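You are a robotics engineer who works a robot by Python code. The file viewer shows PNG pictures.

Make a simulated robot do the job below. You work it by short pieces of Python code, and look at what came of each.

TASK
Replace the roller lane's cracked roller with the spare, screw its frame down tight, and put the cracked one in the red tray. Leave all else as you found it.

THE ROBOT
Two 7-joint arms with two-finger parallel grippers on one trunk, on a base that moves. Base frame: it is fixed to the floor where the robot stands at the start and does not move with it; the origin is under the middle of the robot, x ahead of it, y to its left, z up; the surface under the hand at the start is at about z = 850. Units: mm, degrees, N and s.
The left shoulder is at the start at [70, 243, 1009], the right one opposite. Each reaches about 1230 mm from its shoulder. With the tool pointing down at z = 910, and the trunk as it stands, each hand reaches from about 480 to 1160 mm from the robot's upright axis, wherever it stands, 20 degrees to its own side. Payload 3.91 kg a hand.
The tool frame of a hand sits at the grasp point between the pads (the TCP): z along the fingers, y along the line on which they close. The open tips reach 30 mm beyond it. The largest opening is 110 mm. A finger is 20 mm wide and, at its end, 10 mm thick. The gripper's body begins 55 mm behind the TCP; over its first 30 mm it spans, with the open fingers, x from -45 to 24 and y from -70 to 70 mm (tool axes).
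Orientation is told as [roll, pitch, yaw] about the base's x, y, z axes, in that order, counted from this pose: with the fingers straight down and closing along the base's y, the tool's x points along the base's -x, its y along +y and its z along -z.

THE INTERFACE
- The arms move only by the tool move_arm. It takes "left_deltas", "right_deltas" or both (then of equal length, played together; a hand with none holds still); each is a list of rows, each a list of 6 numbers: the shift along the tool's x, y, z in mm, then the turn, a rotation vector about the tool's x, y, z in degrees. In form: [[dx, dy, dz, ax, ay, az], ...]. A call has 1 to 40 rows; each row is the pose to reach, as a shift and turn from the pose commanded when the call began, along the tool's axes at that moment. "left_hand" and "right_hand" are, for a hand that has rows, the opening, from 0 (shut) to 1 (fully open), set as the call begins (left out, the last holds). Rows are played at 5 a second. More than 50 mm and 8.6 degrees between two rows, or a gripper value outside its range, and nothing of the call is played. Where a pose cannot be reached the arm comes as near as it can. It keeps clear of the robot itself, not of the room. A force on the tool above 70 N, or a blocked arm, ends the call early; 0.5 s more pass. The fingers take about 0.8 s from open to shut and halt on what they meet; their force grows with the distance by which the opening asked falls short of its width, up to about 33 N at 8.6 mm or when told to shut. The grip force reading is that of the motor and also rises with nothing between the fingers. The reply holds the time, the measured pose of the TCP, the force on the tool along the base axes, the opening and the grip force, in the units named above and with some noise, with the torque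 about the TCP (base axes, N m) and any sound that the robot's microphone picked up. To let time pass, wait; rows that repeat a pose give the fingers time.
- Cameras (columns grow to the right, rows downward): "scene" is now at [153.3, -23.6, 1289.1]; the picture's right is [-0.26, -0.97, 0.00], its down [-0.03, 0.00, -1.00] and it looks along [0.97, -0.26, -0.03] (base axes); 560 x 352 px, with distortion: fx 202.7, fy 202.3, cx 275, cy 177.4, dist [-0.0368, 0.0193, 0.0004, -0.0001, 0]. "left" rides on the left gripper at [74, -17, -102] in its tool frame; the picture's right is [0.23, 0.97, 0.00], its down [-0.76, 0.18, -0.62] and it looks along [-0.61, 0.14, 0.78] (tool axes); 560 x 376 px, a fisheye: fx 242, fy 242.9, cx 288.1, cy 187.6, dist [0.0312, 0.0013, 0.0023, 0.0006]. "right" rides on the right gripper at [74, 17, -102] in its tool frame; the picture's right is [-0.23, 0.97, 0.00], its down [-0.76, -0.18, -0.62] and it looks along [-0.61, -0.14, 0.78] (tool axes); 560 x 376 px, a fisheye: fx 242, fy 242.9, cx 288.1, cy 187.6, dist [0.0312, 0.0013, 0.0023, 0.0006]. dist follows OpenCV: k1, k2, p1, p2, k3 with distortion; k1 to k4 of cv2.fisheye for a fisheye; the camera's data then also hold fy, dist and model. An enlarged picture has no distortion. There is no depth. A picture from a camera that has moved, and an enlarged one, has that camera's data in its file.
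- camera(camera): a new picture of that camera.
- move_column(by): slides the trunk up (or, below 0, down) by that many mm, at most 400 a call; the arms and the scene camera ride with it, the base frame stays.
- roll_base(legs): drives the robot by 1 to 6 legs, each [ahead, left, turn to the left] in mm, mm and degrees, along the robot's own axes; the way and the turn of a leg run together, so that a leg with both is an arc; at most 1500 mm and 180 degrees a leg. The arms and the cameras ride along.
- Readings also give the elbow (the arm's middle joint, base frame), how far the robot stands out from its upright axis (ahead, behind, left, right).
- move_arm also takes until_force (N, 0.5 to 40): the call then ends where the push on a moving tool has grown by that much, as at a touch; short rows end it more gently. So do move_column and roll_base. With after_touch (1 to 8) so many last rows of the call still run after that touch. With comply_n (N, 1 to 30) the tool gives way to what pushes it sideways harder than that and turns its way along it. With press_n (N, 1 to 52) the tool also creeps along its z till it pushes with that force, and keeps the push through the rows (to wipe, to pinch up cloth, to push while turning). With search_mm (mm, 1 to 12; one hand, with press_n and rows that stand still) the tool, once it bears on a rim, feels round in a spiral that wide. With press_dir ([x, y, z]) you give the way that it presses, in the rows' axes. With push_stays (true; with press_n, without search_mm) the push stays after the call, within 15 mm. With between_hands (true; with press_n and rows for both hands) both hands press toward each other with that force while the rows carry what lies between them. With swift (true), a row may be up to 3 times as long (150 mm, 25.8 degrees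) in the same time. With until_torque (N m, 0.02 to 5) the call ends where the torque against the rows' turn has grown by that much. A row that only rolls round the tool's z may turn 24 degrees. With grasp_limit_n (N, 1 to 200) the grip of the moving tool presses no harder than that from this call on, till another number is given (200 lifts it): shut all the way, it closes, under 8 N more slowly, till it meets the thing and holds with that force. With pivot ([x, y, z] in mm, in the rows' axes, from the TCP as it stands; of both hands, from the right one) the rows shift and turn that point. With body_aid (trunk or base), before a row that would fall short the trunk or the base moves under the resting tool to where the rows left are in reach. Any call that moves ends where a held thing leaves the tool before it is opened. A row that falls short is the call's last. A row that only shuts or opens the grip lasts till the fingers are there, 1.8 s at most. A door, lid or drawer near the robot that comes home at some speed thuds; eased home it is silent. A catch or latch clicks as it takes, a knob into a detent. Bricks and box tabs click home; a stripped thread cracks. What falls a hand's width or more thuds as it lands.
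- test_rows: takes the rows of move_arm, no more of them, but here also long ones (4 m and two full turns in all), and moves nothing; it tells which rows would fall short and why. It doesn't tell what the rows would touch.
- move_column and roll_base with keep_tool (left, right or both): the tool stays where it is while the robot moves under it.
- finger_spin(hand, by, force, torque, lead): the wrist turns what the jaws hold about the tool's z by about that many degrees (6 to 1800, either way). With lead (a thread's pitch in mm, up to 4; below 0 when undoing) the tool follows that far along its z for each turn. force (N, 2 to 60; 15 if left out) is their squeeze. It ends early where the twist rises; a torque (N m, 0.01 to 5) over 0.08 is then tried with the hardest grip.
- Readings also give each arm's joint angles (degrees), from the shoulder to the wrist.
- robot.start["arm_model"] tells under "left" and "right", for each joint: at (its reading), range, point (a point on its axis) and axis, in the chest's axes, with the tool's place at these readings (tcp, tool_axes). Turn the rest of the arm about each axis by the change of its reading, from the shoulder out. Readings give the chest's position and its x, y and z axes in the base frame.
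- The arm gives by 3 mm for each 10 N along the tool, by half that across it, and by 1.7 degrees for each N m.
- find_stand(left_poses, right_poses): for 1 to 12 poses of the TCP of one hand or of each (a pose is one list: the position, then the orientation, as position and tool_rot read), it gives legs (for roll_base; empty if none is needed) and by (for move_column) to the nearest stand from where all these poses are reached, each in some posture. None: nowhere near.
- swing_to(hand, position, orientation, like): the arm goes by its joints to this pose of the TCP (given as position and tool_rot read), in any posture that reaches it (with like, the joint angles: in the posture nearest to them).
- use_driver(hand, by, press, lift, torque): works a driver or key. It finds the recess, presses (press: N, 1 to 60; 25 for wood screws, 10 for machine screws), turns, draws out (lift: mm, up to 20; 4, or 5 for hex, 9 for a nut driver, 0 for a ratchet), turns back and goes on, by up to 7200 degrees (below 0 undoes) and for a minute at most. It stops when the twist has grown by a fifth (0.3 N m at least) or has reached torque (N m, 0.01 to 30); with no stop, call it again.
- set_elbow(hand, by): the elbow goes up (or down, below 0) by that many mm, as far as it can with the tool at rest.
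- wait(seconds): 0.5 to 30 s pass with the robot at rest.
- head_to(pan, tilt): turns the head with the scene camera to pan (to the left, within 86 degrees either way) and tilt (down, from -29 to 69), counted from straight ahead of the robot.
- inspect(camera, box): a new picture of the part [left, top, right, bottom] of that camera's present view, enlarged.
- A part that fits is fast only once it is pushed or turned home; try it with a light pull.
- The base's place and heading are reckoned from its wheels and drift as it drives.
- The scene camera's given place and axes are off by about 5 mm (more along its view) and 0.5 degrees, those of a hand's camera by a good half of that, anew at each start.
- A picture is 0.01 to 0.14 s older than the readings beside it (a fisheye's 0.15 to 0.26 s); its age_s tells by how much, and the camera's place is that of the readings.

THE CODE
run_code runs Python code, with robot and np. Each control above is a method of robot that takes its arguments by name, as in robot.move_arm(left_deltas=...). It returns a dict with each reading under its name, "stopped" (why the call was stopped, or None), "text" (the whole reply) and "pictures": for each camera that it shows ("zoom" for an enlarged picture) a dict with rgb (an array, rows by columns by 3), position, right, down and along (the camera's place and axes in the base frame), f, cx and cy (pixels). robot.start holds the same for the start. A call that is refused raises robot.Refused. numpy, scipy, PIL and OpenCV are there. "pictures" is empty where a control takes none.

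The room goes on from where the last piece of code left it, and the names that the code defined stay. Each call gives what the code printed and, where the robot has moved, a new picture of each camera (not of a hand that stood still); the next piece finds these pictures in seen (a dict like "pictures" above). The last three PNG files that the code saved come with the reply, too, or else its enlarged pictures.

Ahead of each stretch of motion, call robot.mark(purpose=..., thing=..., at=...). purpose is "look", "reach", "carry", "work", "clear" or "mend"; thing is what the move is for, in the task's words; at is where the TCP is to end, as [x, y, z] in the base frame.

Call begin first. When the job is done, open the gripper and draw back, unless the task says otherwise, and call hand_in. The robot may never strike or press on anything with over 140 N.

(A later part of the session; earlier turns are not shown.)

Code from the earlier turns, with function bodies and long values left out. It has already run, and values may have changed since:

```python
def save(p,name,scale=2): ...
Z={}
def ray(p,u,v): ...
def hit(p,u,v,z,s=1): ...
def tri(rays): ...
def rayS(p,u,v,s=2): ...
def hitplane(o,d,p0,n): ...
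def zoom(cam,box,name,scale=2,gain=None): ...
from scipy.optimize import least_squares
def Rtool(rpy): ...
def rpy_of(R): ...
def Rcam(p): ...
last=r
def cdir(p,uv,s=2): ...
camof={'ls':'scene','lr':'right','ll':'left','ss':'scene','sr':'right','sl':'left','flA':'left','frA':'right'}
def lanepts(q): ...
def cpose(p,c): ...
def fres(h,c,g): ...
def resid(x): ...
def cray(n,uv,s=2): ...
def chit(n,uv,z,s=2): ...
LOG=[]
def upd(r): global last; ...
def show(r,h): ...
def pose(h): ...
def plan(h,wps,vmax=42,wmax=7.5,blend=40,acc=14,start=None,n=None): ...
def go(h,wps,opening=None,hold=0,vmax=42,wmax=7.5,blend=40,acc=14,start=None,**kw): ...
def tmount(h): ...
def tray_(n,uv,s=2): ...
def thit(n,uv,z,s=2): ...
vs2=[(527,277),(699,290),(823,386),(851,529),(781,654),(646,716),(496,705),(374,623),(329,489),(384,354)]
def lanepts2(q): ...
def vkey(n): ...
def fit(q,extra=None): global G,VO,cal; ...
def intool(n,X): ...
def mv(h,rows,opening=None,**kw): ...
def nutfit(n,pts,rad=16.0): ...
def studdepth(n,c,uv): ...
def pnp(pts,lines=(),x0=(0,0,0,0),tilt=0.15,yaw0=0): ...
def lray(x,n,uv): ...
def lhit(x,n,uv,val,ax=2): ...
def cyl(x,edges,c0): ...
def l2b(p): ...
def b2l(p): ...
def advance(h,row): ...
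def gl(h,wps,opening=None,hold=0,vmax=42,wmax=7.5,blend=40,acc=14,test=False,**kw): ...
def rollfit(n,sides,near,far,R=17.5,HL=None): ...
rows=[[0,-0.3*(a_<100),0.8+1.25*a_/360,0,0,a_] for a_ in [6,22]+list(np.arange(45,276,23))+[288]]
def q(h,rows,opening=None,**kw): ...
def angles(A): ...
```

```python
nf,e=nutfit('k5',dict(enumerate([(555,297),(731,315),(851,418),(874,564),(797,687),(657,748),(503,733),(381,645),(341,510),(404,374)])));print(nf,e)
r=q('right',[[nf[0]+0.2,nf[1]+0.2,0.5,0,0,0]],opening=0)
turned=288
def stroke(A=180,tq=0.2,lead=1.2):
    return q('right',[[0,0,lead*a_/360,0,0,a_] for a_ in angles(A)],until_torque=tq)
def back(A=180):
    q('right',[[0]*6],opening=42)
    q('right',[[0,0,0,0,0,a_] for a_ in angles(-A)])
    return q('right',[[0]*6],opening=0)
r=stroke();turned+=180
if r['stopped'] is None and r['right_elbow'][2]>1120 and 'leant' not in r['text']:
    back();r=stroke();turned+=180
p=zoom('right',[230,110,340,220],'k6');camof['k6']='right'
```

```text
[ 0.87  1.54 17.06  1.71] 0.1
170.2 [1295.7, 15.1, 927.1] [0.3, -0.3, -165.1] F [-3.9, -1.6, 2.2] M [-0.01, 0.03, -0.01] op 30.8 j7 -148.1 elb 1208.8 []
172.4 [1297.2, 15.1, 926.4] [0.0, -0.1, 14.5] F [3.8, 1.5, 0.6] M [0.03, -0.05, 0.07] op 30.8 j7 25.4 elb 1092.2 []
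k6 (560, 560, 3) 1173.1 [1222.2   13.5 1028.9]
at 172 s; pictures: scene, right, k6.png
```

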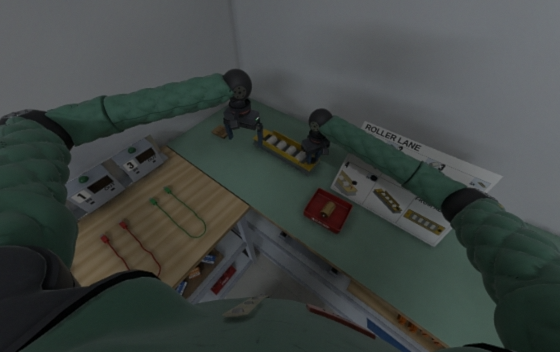

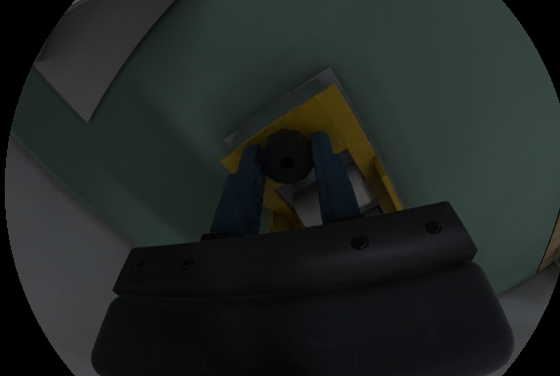

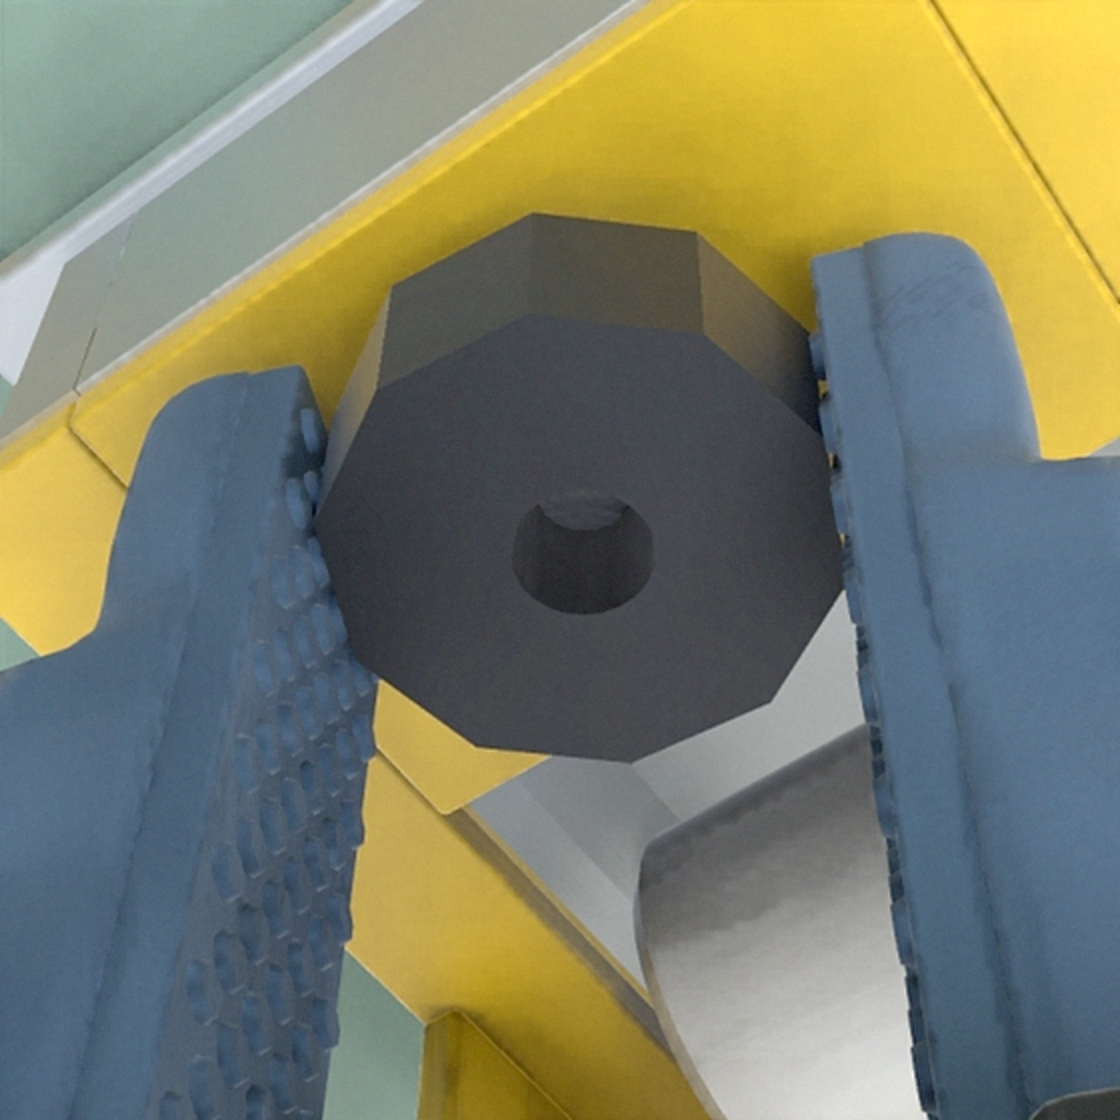

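```python
for i in range(7):
    back();r=stroke(tq=0.2)
    if r['stopped'] is not None or r['right_elbow'][2]<1020 or 'leant' in r['text'] or abs(r['right_moment'][2])>0.18: break
    turned+=180
print(turned)
p=zoom('right',[230,110,340,220],'k7');camof['k7']='right'
p=zoom('scene',[286,138,334,172],'ks7');camof['ks7']='scene'
```

```text
173.4 [1296.8, 14.9, 926.0] [0.0, 0.0, 14.8] F [-0.3, -0.1, 0.0] M [0.0, -0.01, 0.01] op 41.5 j7 25.3 elb 1092.2 []
175.6 [1296.8, 15.5, 926.1] [0.2, -0.1, -165.1] F [0.0, 0.0, -0.9] M [0.0, -0.04, 0.0] op 41.5 j7 -148.3 elb 1206.6 []
176.6 [1295.2, 15.1, 927.2] [0.2, -0.2, -165.2] F [-2.4, -0.8, 2.0] M [0.02, -0.02, 0.07] op 30.7 j7 -148.2 elb 1206.6 []
178.8 [1297.1, 15.7, 925.5] [0.1, -0.2, 14.7] F [6.9, 0.9, 0.5] M [0.06, -0.06, 0.0] op 30.7 j7 25.3 elb 1090.9 []
180.2 [1297.8, 14.4, 925.8] [0.1, -0.1, 14.4] F [-1.1, 0.4, 0.7] M [-0.02, -0.02, -0.01] op 42.1 j7 25.5 elb 1093.1 []
182.5 [1295.8, 15.0, 926.7] [0.1, -0.3, -165.1] F [0.3, 0.0, 0.5] M [-0.02, -0.01, -0.03] op 42.1 j7 -148.3 elb 1208.0 []
183.5 [1295.3, 14.9, 926.3] [0.1, -0.1, -165.2] F [-1.4, 1.0, 2.0] M [-0.27, -0.04, 0.04] op 31.0 j7 -148.1 elb 1208.0 []
185.9 [1297.5, 15.1, 926.2] [0.2, 0.1, 14.4] F [2.4, 2.2, -0.5] M [0.0, -0.06, 0.09] op 31.0 j7 25.5 elb 1091.7 []
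187.4 [1297.2, 15.3, 926.2] [0.2, 0.2, 14.1] F [0.3, -0.3, -0.6] M [0.03, 0.02, -0.01] op 42.0 j7 25.8 elb 1091.7 []
189.7 [1297.0, 15.6, 925.2] [0.1, 0.0, -164.8] F [-0.4, 0.4, -0.4] M [-0.01, -0.02, -0.01] op 42.0 j7 -148.4 elb 1205.3 []
190.2 [1297.3, 15.6, 924.9] [0.2, -0.2, -165.2] F [-0.8, 1.4, -0.3] M [0.01, 0.05, 0.0] op 31.1 j7 -148.3 elb 1206.0 []
192.4 [1296.6, 15.9, 924.5] [0.1, -0.1, 14.3] F [3.3, -1.9, -0.2] M [0.05, 0.0, 0.05] op 31.1 j7 25.6 elb 1094.1 []
193.4 [1295.4, 14.7, 924.8] [0.1, -0.1, 14.8] F [0.1, 0.8, 0.2] M [0.02, -0.01, 0.0] op 41.7 j7 25.2 elb 1094.1 []
195.6 [1296.3, 16.5, 925.7] [0.0, 0.0, -165.1] F [0.3, 0.0, 0.2] M [-0.03, -0.02, -0.01] op 41.7 j7 -148.3 elb 1206.1 []
196.6 [1296.5, 16.3, 925.2] [0.0, -0.1, -165.2] F [3.1, 1.4, 0.1] M [0.01, -0.02, 0.03] op 30.8 j7 -148.3 elb 1206.1 []
199.0 [1296.4, 14.3, 923.6] [-0.1, 0.1, 14.5] F [-1.7, -1.6, 0.0] M [0.11, -0.01, 0.05] op 30.8 j7 25.4 elb 1092.1 []
199.5 [1297.6, 15.6, 923.6] [-0.1, 0.1, 14.5] F [-0.1, 0.9, -1.0] M [0.05, -0.02, 0.0] op 41.8 j7 25.5 elb 1091.3 []
201.8 [1296.9, 15.4, 924.9] [0.1, -0.1, -165.1] F [-0.2, 1.2, 0.8] M [0.03, -0.03, 0.03] op 41.8 j7 -148.2 elb 1207.5 []
202.8 [1297.2, 15.0, 924.5] [0.1, -0.2, -165.1] F [2.8, -2.7, -0.2] M [0.03, -0.04, 0.0] op 31.0 j7 -148.2 elb 1207.5 []
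205.1 [1298.3, 14.5, 923.7] [0.1, 0.1, 14.4] F [2.6, -1.4, 1.1] M [0.03, 0.02, -0.01] op 31.0 j7 25.8 elb 1095.9 []
205.8 [1297.3, 15.1, 925.0] [0.1, 0.0, 14.9] F [-0.1, 0.9, 1.0] M [-0.01, 0.01, -0.04] op 41.5 j7 25.4 elb 1095.1 []
208.0 [1297.0, 14.6, 925.2] [0.3, -0.3, -165.1] F [-0.1, 0.7, 0.1] M [0.0, -0.01, 0.04] op 41.5 j7 -148.0 elb 1210.8 []
209.0 [1297.5, 14.4, 922.7] [-0.1, -0.2, -165.1] F [2.6, -2.4, -0.1] M [0.01, 0.0, -0.03] op 30.5 j7 -148.2 elb 1209.0 []
210.7 [1297.5, 16.2, 923.2] [0.0, -0.1, 104.2] F [0.4, 0.8, -0.3] M [0.01, 0.02, -0.11] op 30.4 j7 -60.1 elb 1158.4 ['stopped in row 6 (right hand): the torque grew by the amount asked; the commanded pose is now the measured one']
1368
k7 (560, 560, 3) 1173.1 [1298.3  -60.9 1025.3]
ks7 (350, 560, 3) 2072.4 [ 729.7  279.9 1572.7]
at 211 s; pictures: scene, right, k7.png, ks7.png
```

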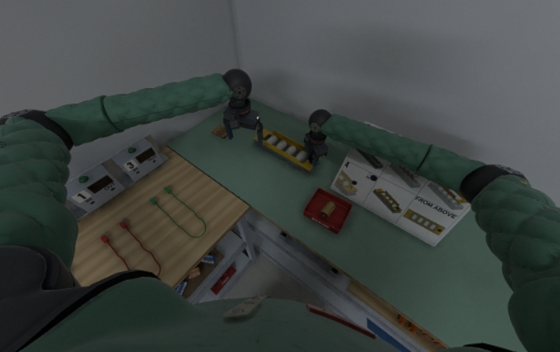

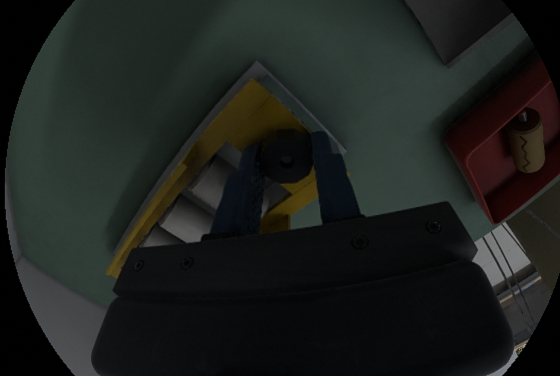

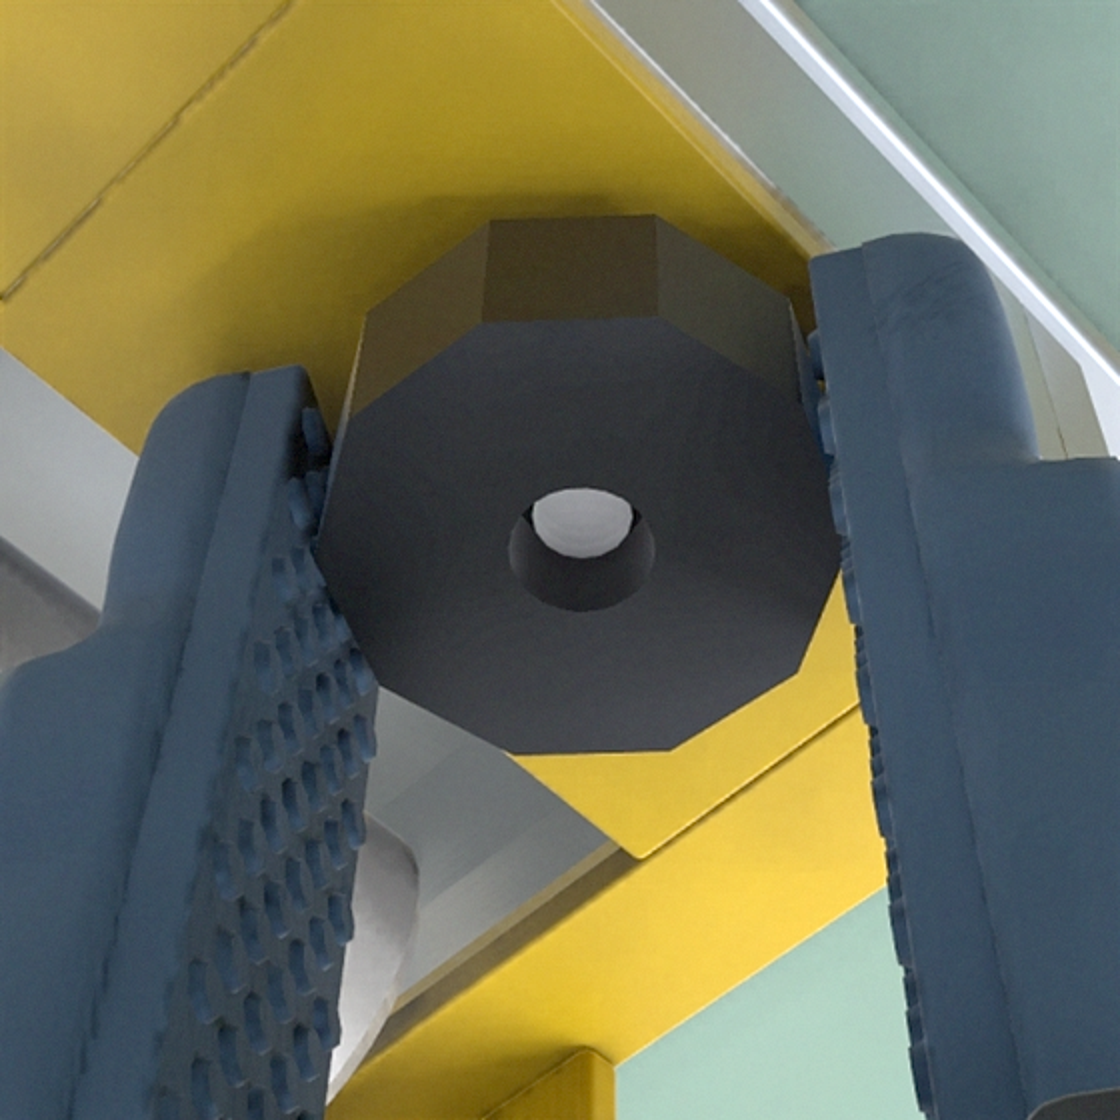

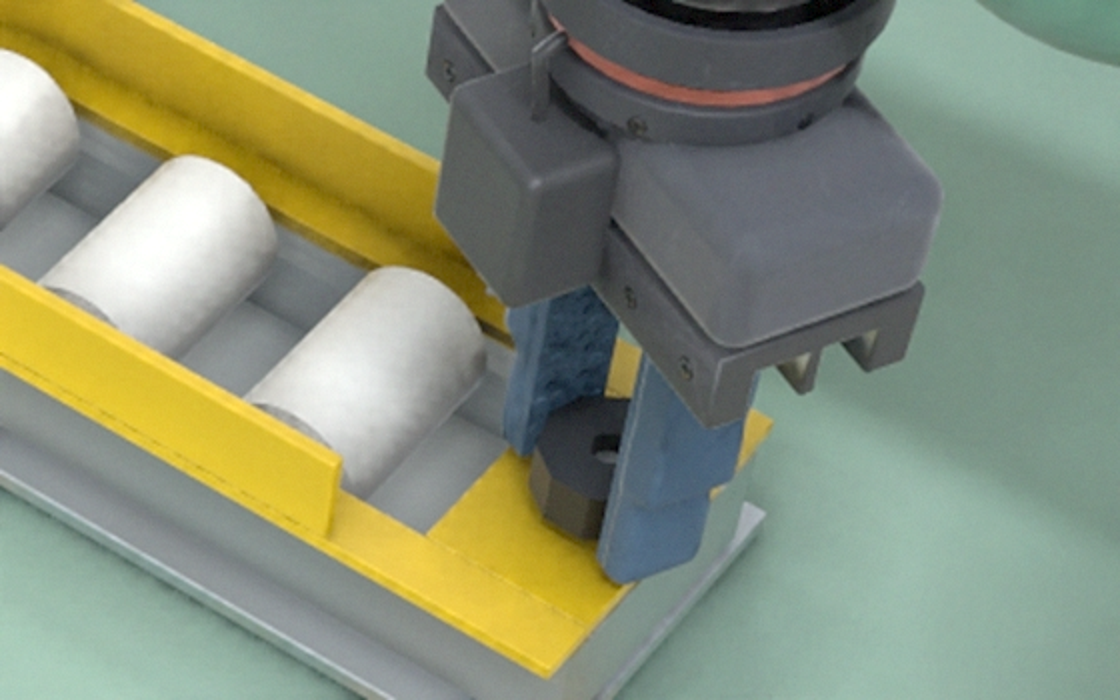

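```python
nf,e=nutfit('k7',{0:(482,322),1:(658,317),4:(797,673),5:(669,750),6:(512,754),9:(352,417)});print(nf,e,(last['right_tool_rot'][2]+180-nf[3])%36,studdepth('k7',nf[:3],(582,558)))
r=q('right',[[0,0,0,0,0,a_] for a_ in (1.5,3,4.5,6,7.5,9,10.5,12)],until_torque=0.7)
p=zoom('right',[230,110,340,220],'k8');camof['k8']='right'
```

```text
[ 0.28 -0.29 17.18 -7.04] 0.09 3.238849252292539 3.8000000000000007
212.6 [1297.7, 15.8, 923.1] [-0.2, -0.4, 93.1] F [2.5, 0.4, 1.5] M [-0.02, -0.06, 0.18] op 30.2 j7 -49.4 elb 1148.3 []
k8 (560, 560, 3) 1173.1 [1283.1  -60.  1023.9]
at 213 s; pictures: scene, right, k8.png
```

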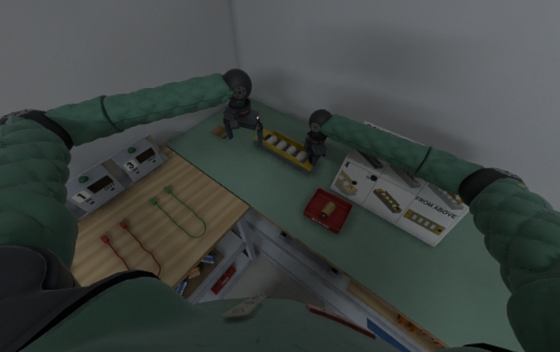

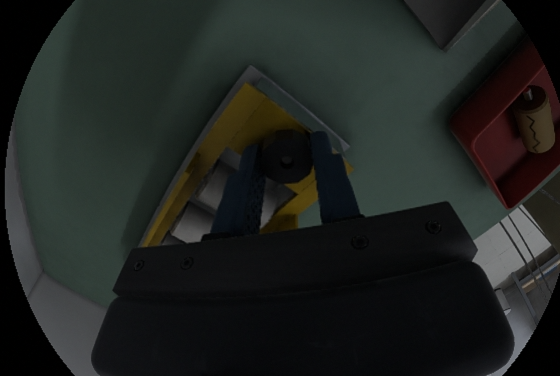

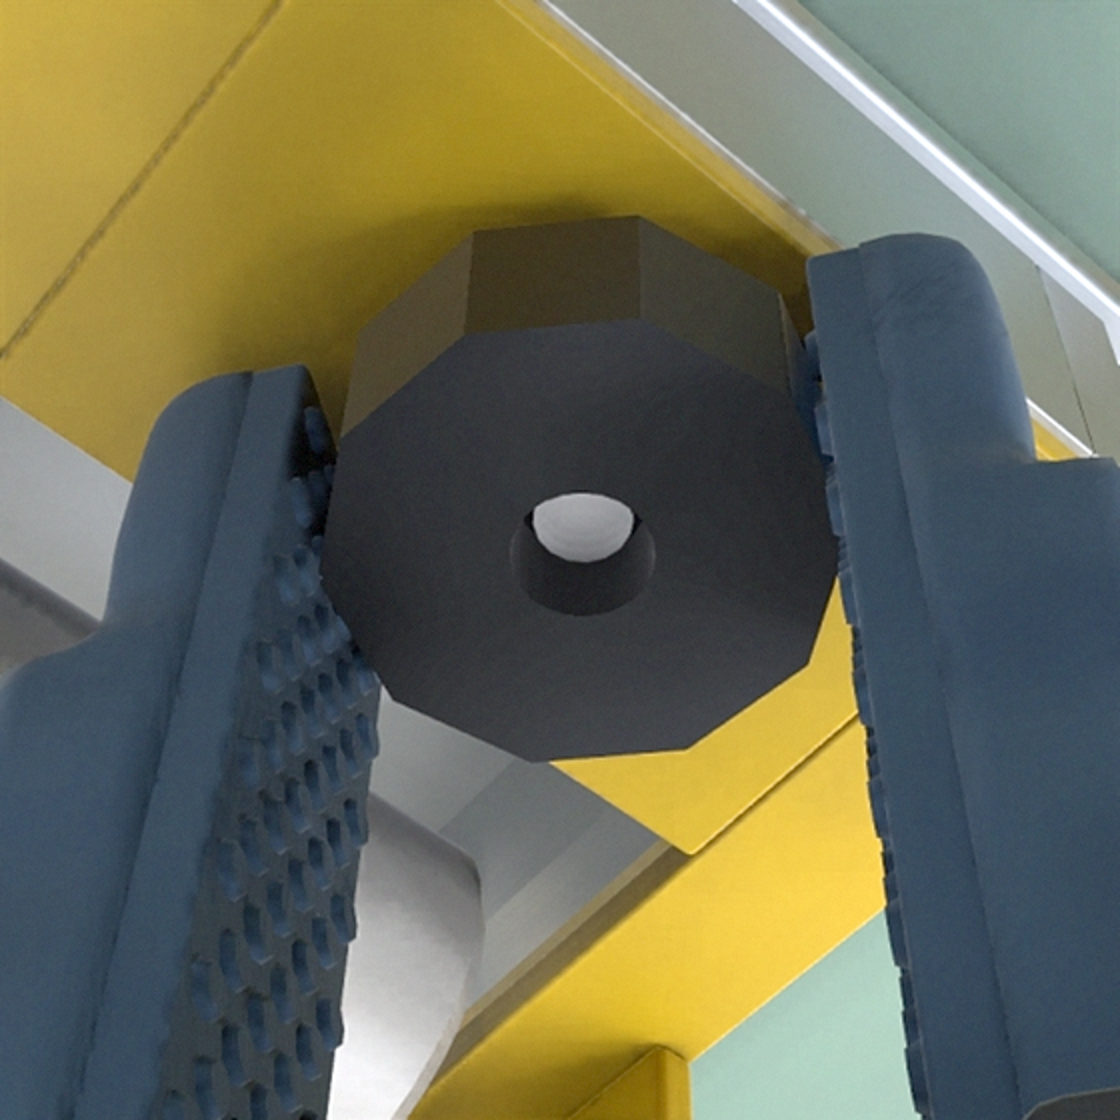

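```python
def rel(n,pts,seam):
    nf,e=nutfit(n,pts);a,b=[thit(n,uv,nf[2]+18.3) for uv in seam];s=np.degrees(np.arctan2(b[1]-a[1],b[0]-a[0]));print(n,nf,e,'seam',s,'nut-seam',(nf[3]-s)%36);return s
s7=rel('k7',{0:(482,322),1:(658,317),4:(797,673),5:(669,750),6:(512,754),9:(352,417)},[(858,706),(640,859)]);print('lane dir',(104.2+180-s7)%180)
s8=rel('k8',{0:(464,336),1:(641,319),4:(808,665),5:(688,749),6:(533,763),7:(393,700)},[(858,718),(690,855)]);print('lane dir',(93.1+180-s8)%180)
s2=rel('n2',dict(enumerate(vs2)),[(292,662),(722,808)]);print('lane dir',(-13.5+180-s2)%180)
```

```text
k7 [ 0.28 -0.29 17.18 -7.04] 0.09 seam -119.90908512107939 nut-seam 4.8702358687868355
lane dir 44.109085121079374
k8 [ -0.04  -0.28  17.03 -11.28] 0.07 seam -124.6171895429329 nut-seam 5.335875008626644
lane dir 37.71718954293294
n2 [ 0.55  0.33 21.08 -0.13] 0.11 seam 126.1102422192201 nut-seam 17.76438492618439
lane dir 40.3897577807799
at 213 s; pictures: none, as the robot has not moved
```

```python
r=upd(robot.wait(seconds=0.5));show(r,'right')
p=zoom('right',[230,110,340,220],'k9');camof['k9']='right';print(p['age_s'],Z['k8']['age_s'],Z['k7']['age_s'])
p=zoom('scene',[245,120,335,178],'ks9');camof['ks9']='scene'
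```

```text
t 213.1 stopped: None
  position [1297.7, 15.8, 923.1]
  tool_rot [-0.1, -0.2, 92.9]
  ft_force [2.4, 0.2, 1.4]
  moment [0.01, 0.16, 0.04]
  opening 30.1
  grasp_force 31.9
  joint angles [62.0, 28.7, -79.4, 95.0, 65.1, -88.0, -49.2]
  elbow [904.2, -305.6, 1148.3]
  | chest position: [606.2, 313.3, 1373.6]
k9 (560, 560, 3) 1173.1 [1284.3  -60.8 1024.8]
0.161 0.187 0.162
ks9 (350, 560, 3) 1214.0 [ 730.5  279.8 1572.6]
at 213 s; pictures: scene, k9.png, ks9.png
```

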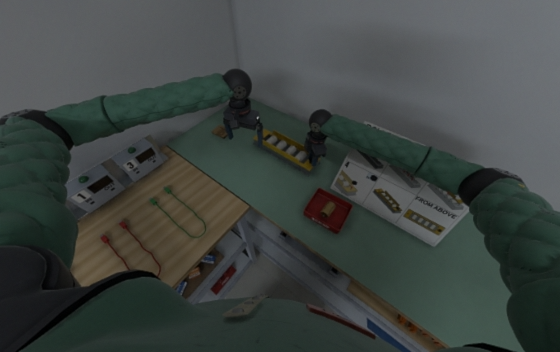

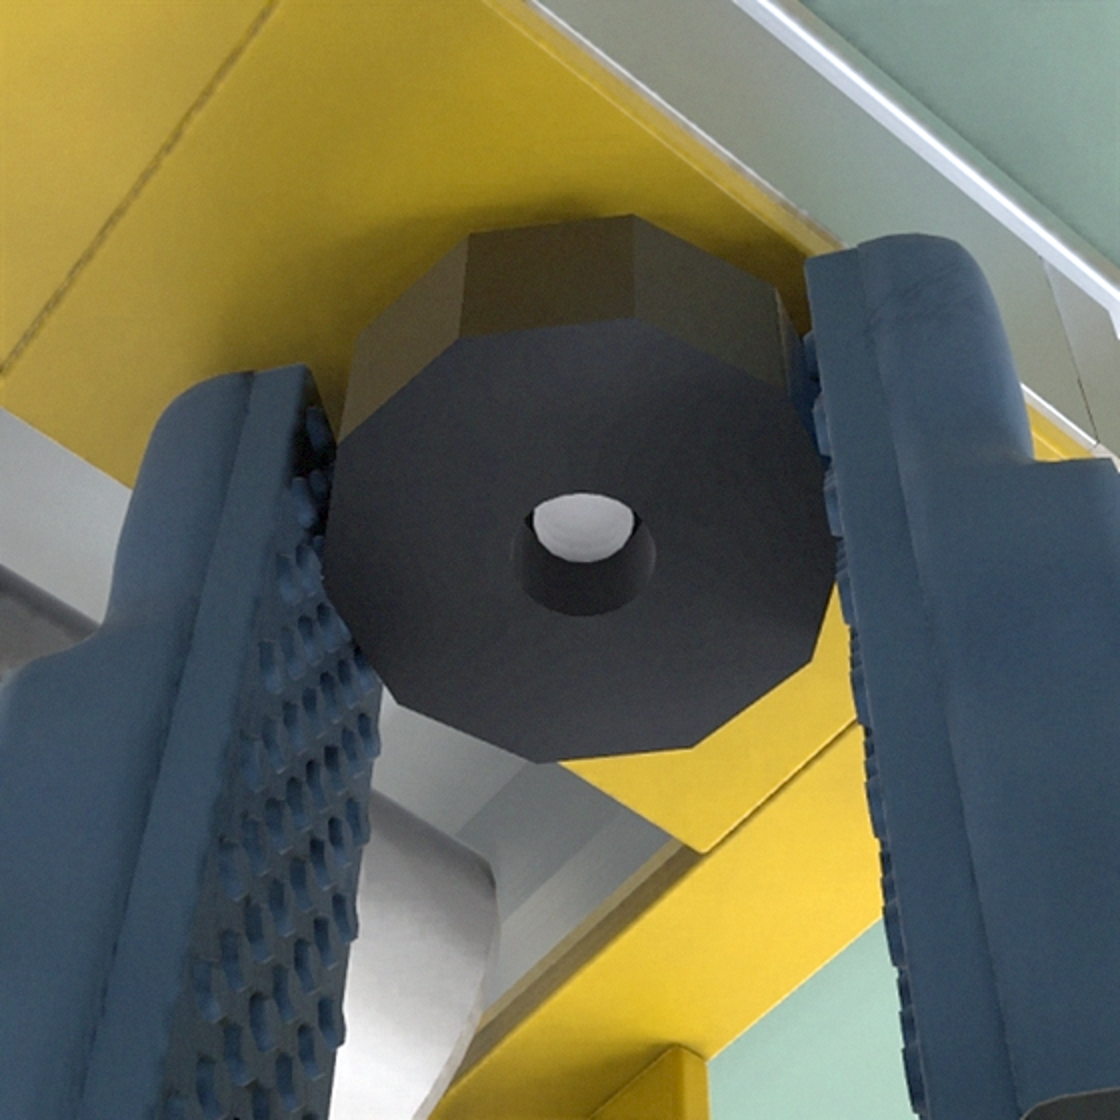

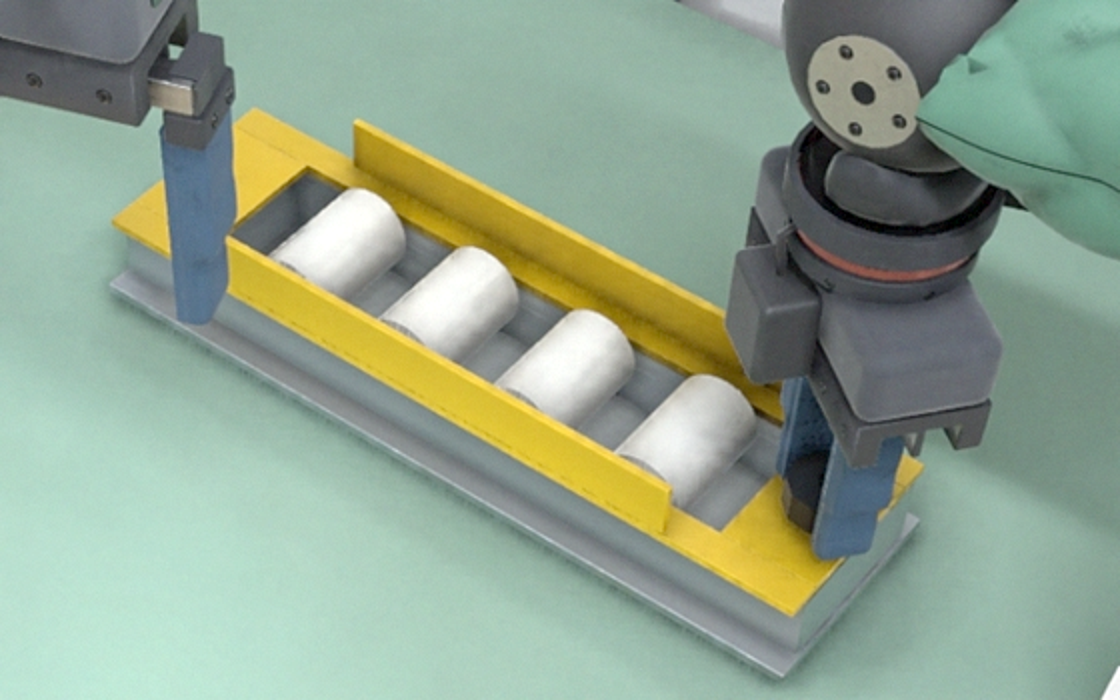

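```python
s9=rel('k9',{0:(459,339),1:(635,319),4:(811,661),5:(693,746),6:(539,764),7:(397,703)},[(856,721),(704,853)]);print('lane dir',(92.9+180-s9)%180)
r=upd(robot.finger_spin(hand='right',by=40,force=30,torque=0.5,lead=1.0));show(r,'right')
p=zoom('right',[230,110,340,220],'k10');camof['k10']='right'
p=zoom('scene',[245,120,335,178],'ks10');camof['ks10']='scene'
```

```text
k9 [ -0.21  -0.31  17.29 -12.54] 0.1 seam -126.5552422651545 nut-seam 6.018154826778613
lane dir 39.45524226515448
t 219.9 stopped: the twist at the wrist rose to the torque asked for
  position [1297.8, 14.2, 923.6]
  tool_rot [0.3, -0.3, 71.3]
  ft_force [0.3, 0.3, -0.6]
  moment [-0.01, 0.02, 0.03]
  opening 46.7
  grasp_force 0.1
  joint angles [59.6, 28.2, -76.2, 94.8, 63.4, -90.3, -28.7]
  elbow [896.3, -299.3, 1130.6]
  | chest position: [605.9, 313.1, 1373.6]
  | fingers rolled: 10.0
  | strokes: 2
  | stopped: the twist at the wrist rose to the torque asked for
k10 (560, 560, 3) 1173.1 [1258.7  -50.  1024.8]
ks10 (350, 560, 3) 1214.0 [ 730.1  279.5 1572.6]
at 220 s; pictures: scene, right, k10.png, ks10.png
```

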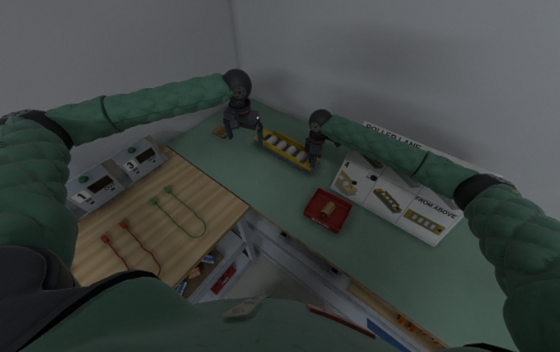

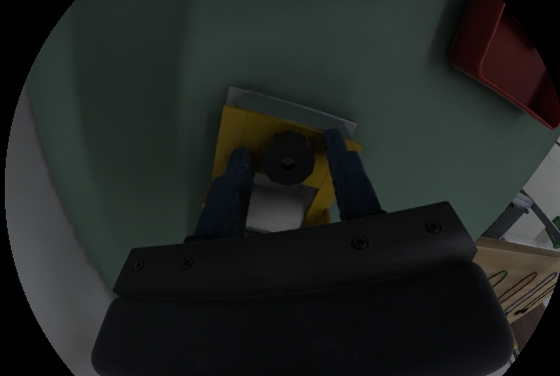

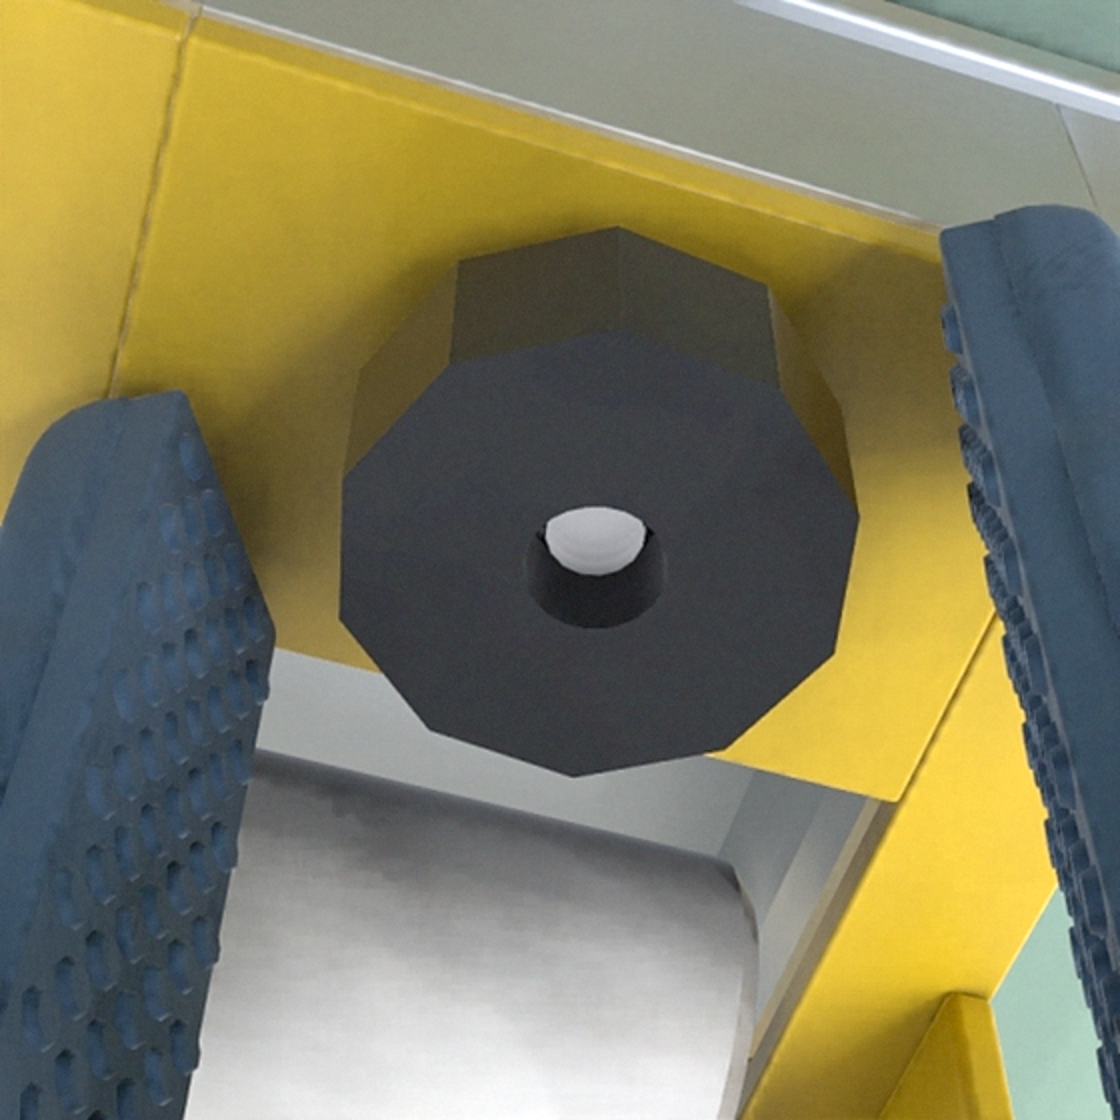

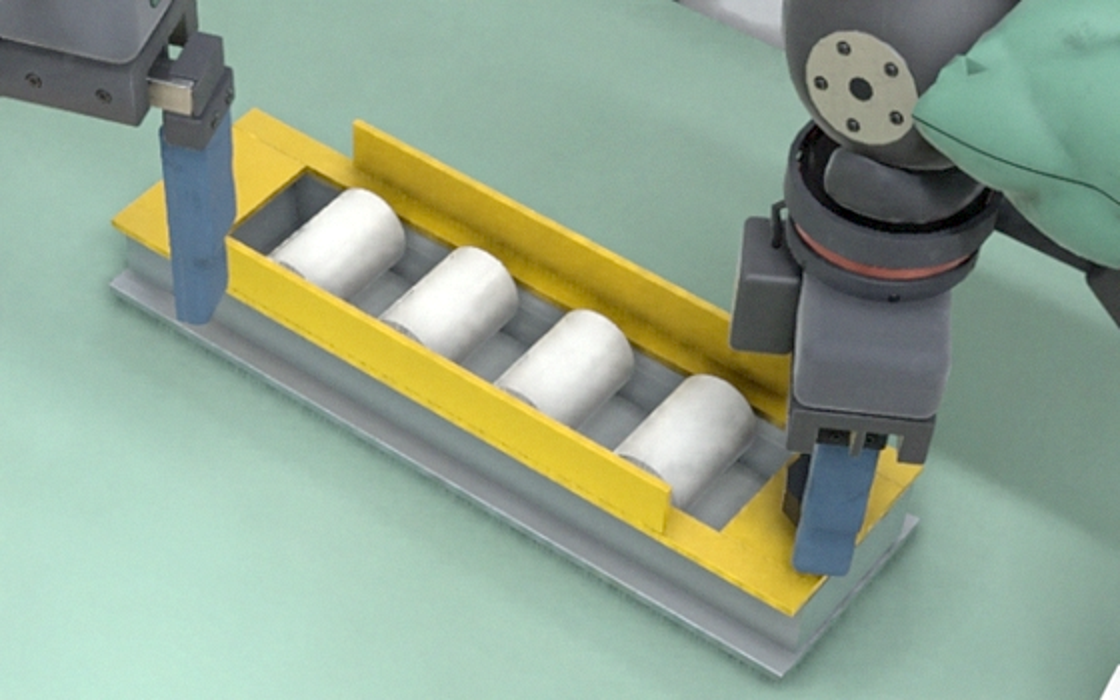

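```python
pts={0:(449,366),1:(619,331),2:(779,390),3:(859,517),4:(835,653),5:(724,750),6:(574,777),7:(430,730),8:(339,619),9:(342,480)}
s10=rel('k10',pts,[(996,611),(897,802)]);print('lane dir',(71.3+180-s10)%180)
nf,e=nutfit('k10',pts);print(studdepth('k10',nf[:3],(595,576)))
print([l['text'].split('\n')[-1] for l in LOG if any(w in l['text'] for w in('sound','leant','thud','crack','click'))])
```

```text
k10 [ -1.19   0.19  17.16 -18.23] 0.07 seam -149.04853763094707 nut-seam 22.81732436967826
lane dir 40.34853763094708
3.8500000000000014
['strokes: 3']
at 220 s; pictures: none, as the robot has not moved
```

```python
from scipy.ndimage import map_coordinates,gaussian_filter
def proj(n,X):
    R,t=tmount(camof[n]);c=(X-t)@R;p=Z[n];return p['f']*c[...,0]/c[...,2]+p['cx'],p['f']*c[...,1]/c[...,2]+p['cy']
def circ(n,c,rad,angs,w=0.5):
    g=gaussian_filter(Z[n]['rgb'].astype(float).mean(2),0.8);P_=[]
    for a in np.radians(angs):
        rs=np.linspace(rad-w,rad+w,81);X=c+np.c_[rs*np.cos(a),rs*np.sin(a),0*rs];u,v=proj(n,X)
        s=map_coordinates(g,[v,u],order=3);i=np.argmax(np.abs(np.gradient(s)));P_.append(X[i,:2])
    P_=np.array(P_);return P_
for n,c in (('n2',(.55,.33,21.08)),('n3',(-1.56,-.23,16.42)),('k7',(.28,-.29,17.18)),('k8',(-.04,-.28,17.03)),('k9',(-.21,-.31,17.29)),('k10',(-1.19,.19,17.16))):
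    c=np.array(c);S_=circ(n,c+[0,0,3.85],3.0,np.arange(120,266,3))
    f=least_squares(lambda x:np.linalg.norm(S_-x,axis=1)-3.0,c[:2],loss='soft_l1',f_scale=.05).x
    H=circ(n,c,4.2,np.arange(-15,42,3));fh=np.mean(np.linalg.norm(H-c[:2],axis=1))
    o=tmount('right')[1];dv=(o[:2]-c[:2]);tn=np.linalg.norm(dv)/(c[2]+3.85-o[2]);dv/=np.linalg.norm(dv)
    print(n,'depth',round(3.85+(f-c[:2])@dv/tn,3),'near rim',round(fh,3),'depth vs rim',round(3.85+((f-c[:2])@dv-(fh-4.2))/tn,3))
```

```text
n2 depth 3.909 near rim 4.298 depth vs rim 3.744
n3 depth 4.126 near rim 4.401 depth vs rim 3.81
k7 depth 3.899 near rim 4.307 depth vs rim 3.726
k8 depth 4.062 near rim 4.366 depth vs rim 3.794
k9 depth 4.03 near rim 4.363 depth vs rim 3.768
k10 depth 4.017 near rim 4.368 depth vs rim 3.749
at 220 s; pictures: none, as the robot has not moved
```

```python
robot.mark(purpose="clear",thing="thumb nut and roller lane",at=[1297,20,1120])
pr=last['right_position']
r=go('right',[([pr[0],pr[1],1000],71.3),([1297,20,1120],71.3)],vmax=36,acc=9,hold=0)
p=zoom('scene',[245,120,335,178],'e1')
p=zoom('scene',[195,100,510,260],'e2')
p=zoom('right',[225,50,375,240],'e3')
```

```text
t 222.2 stopped: None
  position [1296.6, 20.7, 1119.7]
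  tool_rot [0.1, -0.2, 71.4]
  ft_force [0.3, 0.3, 0.4]
  moment [0.04, -0.03, -0.04]
  opening 46.7
  grasp_force 0.0
  joint angles [69.4, 28.6, -69.5, 101.8, 73.7, -102.9, -23.9]
  elbow [927.5, -314.6, 1211.2]
  | right joints allow a turn about the tool's z of: [200.0, -150.0]
  | chest position: [605.4, 311.6, 1373.6]
e1 (350, 560, 3) 1214.0 [ 730.3  279.4 1572.8]
e2 (350, 560, 3) 355.7 [ 730.3  279.4 1572.8]
e3 (560, 560, 3) 632.7 [1256.4  -44.4 1221.7]
at 222 s; pictures: scene, right, e1.png, e2.png, e3.png
```

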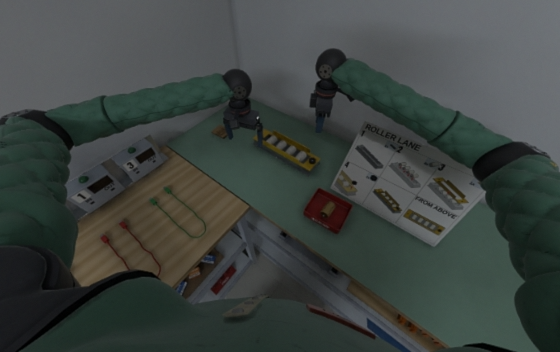

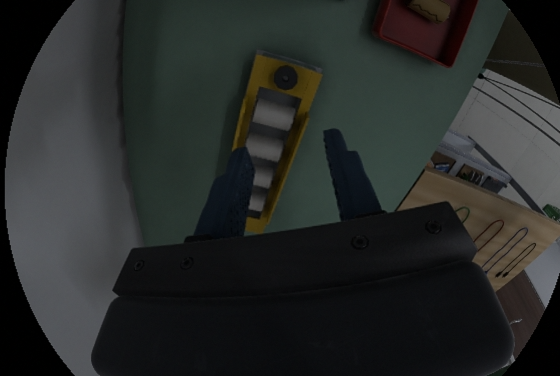

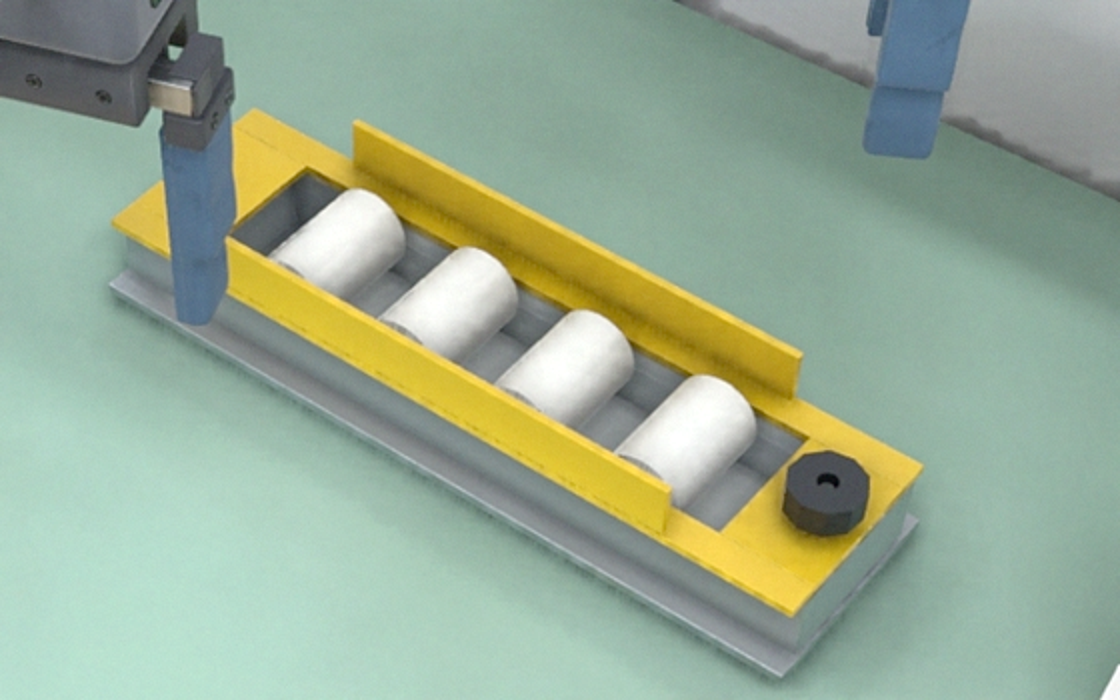

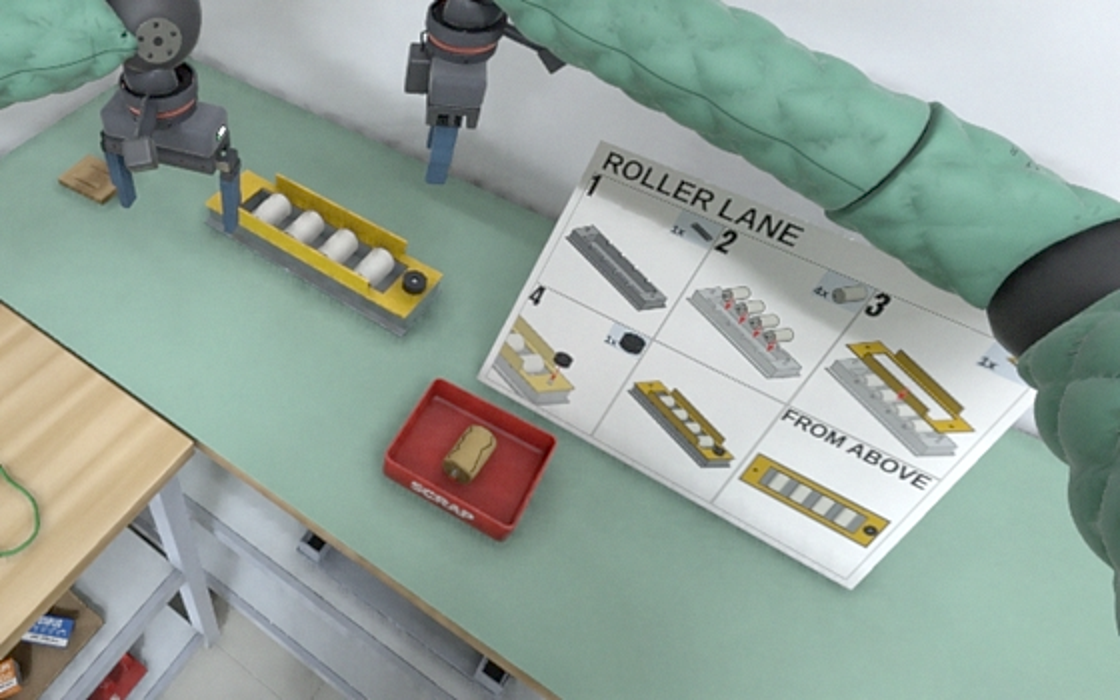

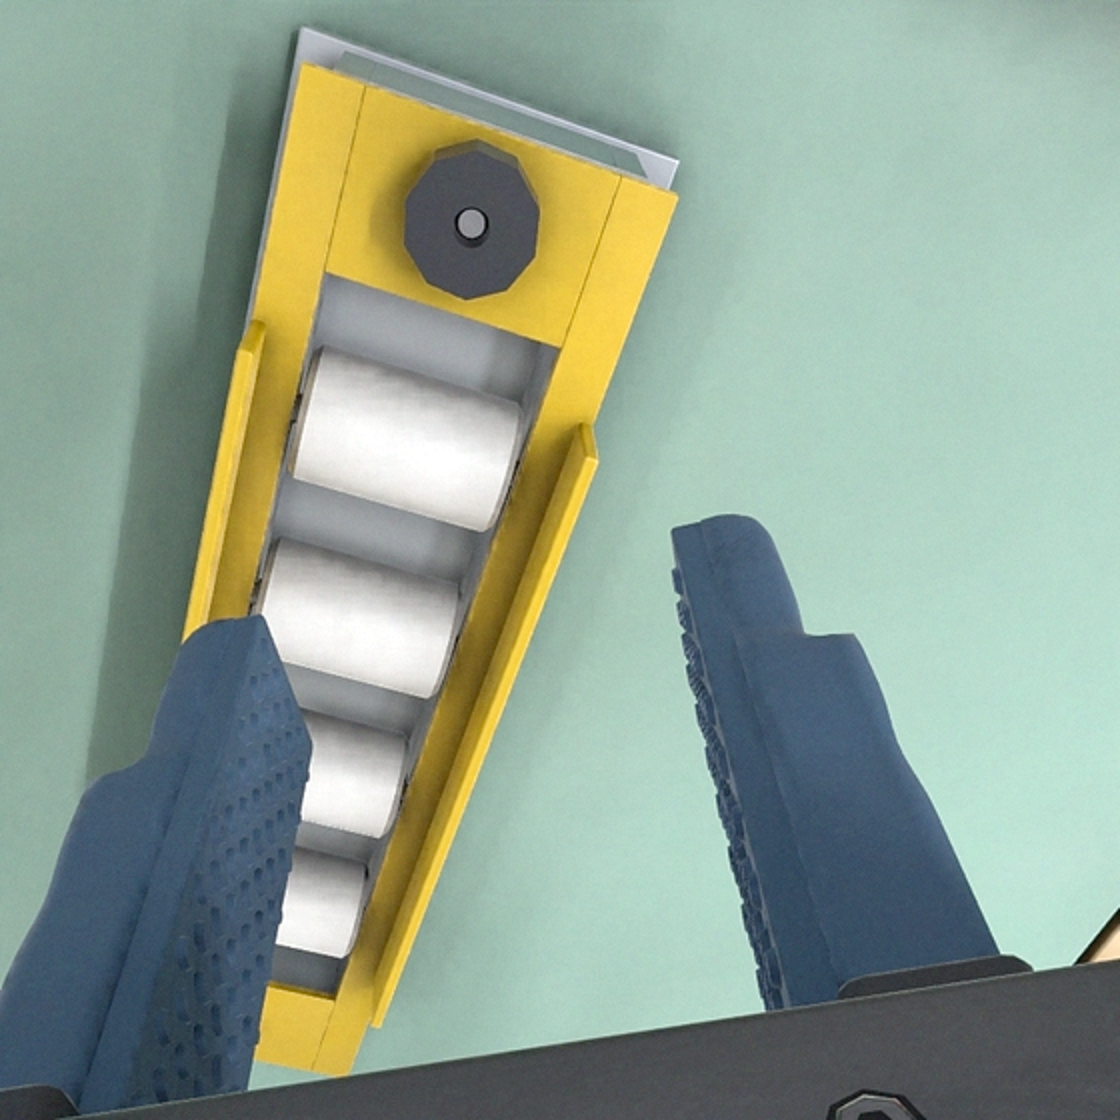

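```python
camof['e2']='scene';camof['e1']='scene'
print('card right',hit(Z['s3'],280+545/3,60+518/3,852),hit(Z['e2'],850,589,852,2))
print('card left',hit(Z['s3'],674,332,852,2),hit(Z['e2'],477,381,852,2))
print('lane',b2l(chit('e1',(793,612),890.6)),b2l(chit('e1',(112,221),890.6)))
p=zoom('left',[200,160,315,240],'e4')
```

```text
card right [ 853.56 -315.56  852.  ] [ 859.74 -325.36  852.  ]
card left [1175.07  -41.07  852.  ] [1170.24  -43.57  852.  ]
lane [-168.05   43.54    0.02] [167.49  45.43   0.02]
e4 (560, 560, 3) 1123.4 [1235.9  313.8 1182.7]
at 222 s; pictures: e4.png
```

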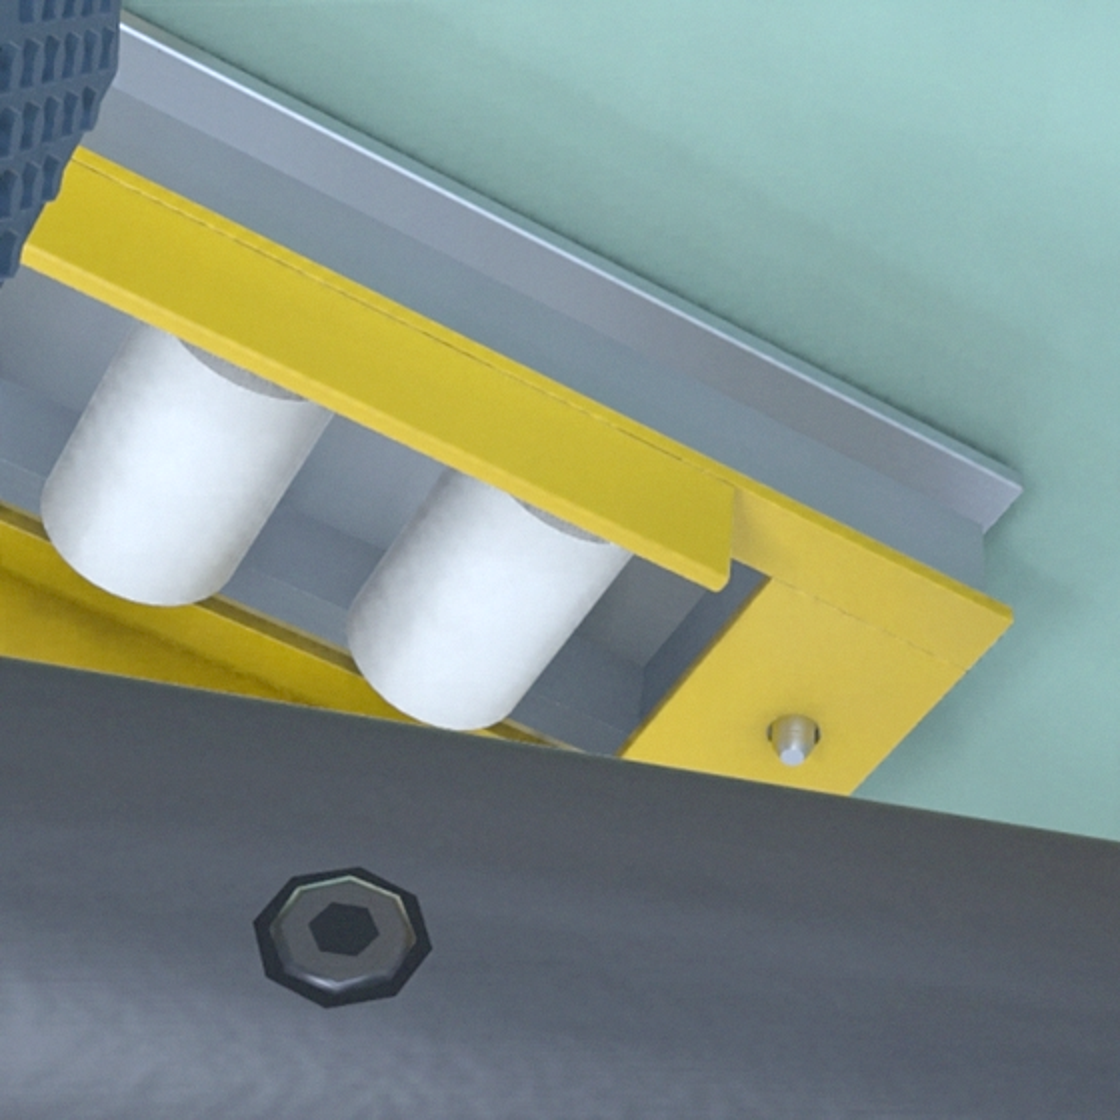

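Request:
hand_in()

```text
Handed in.
```

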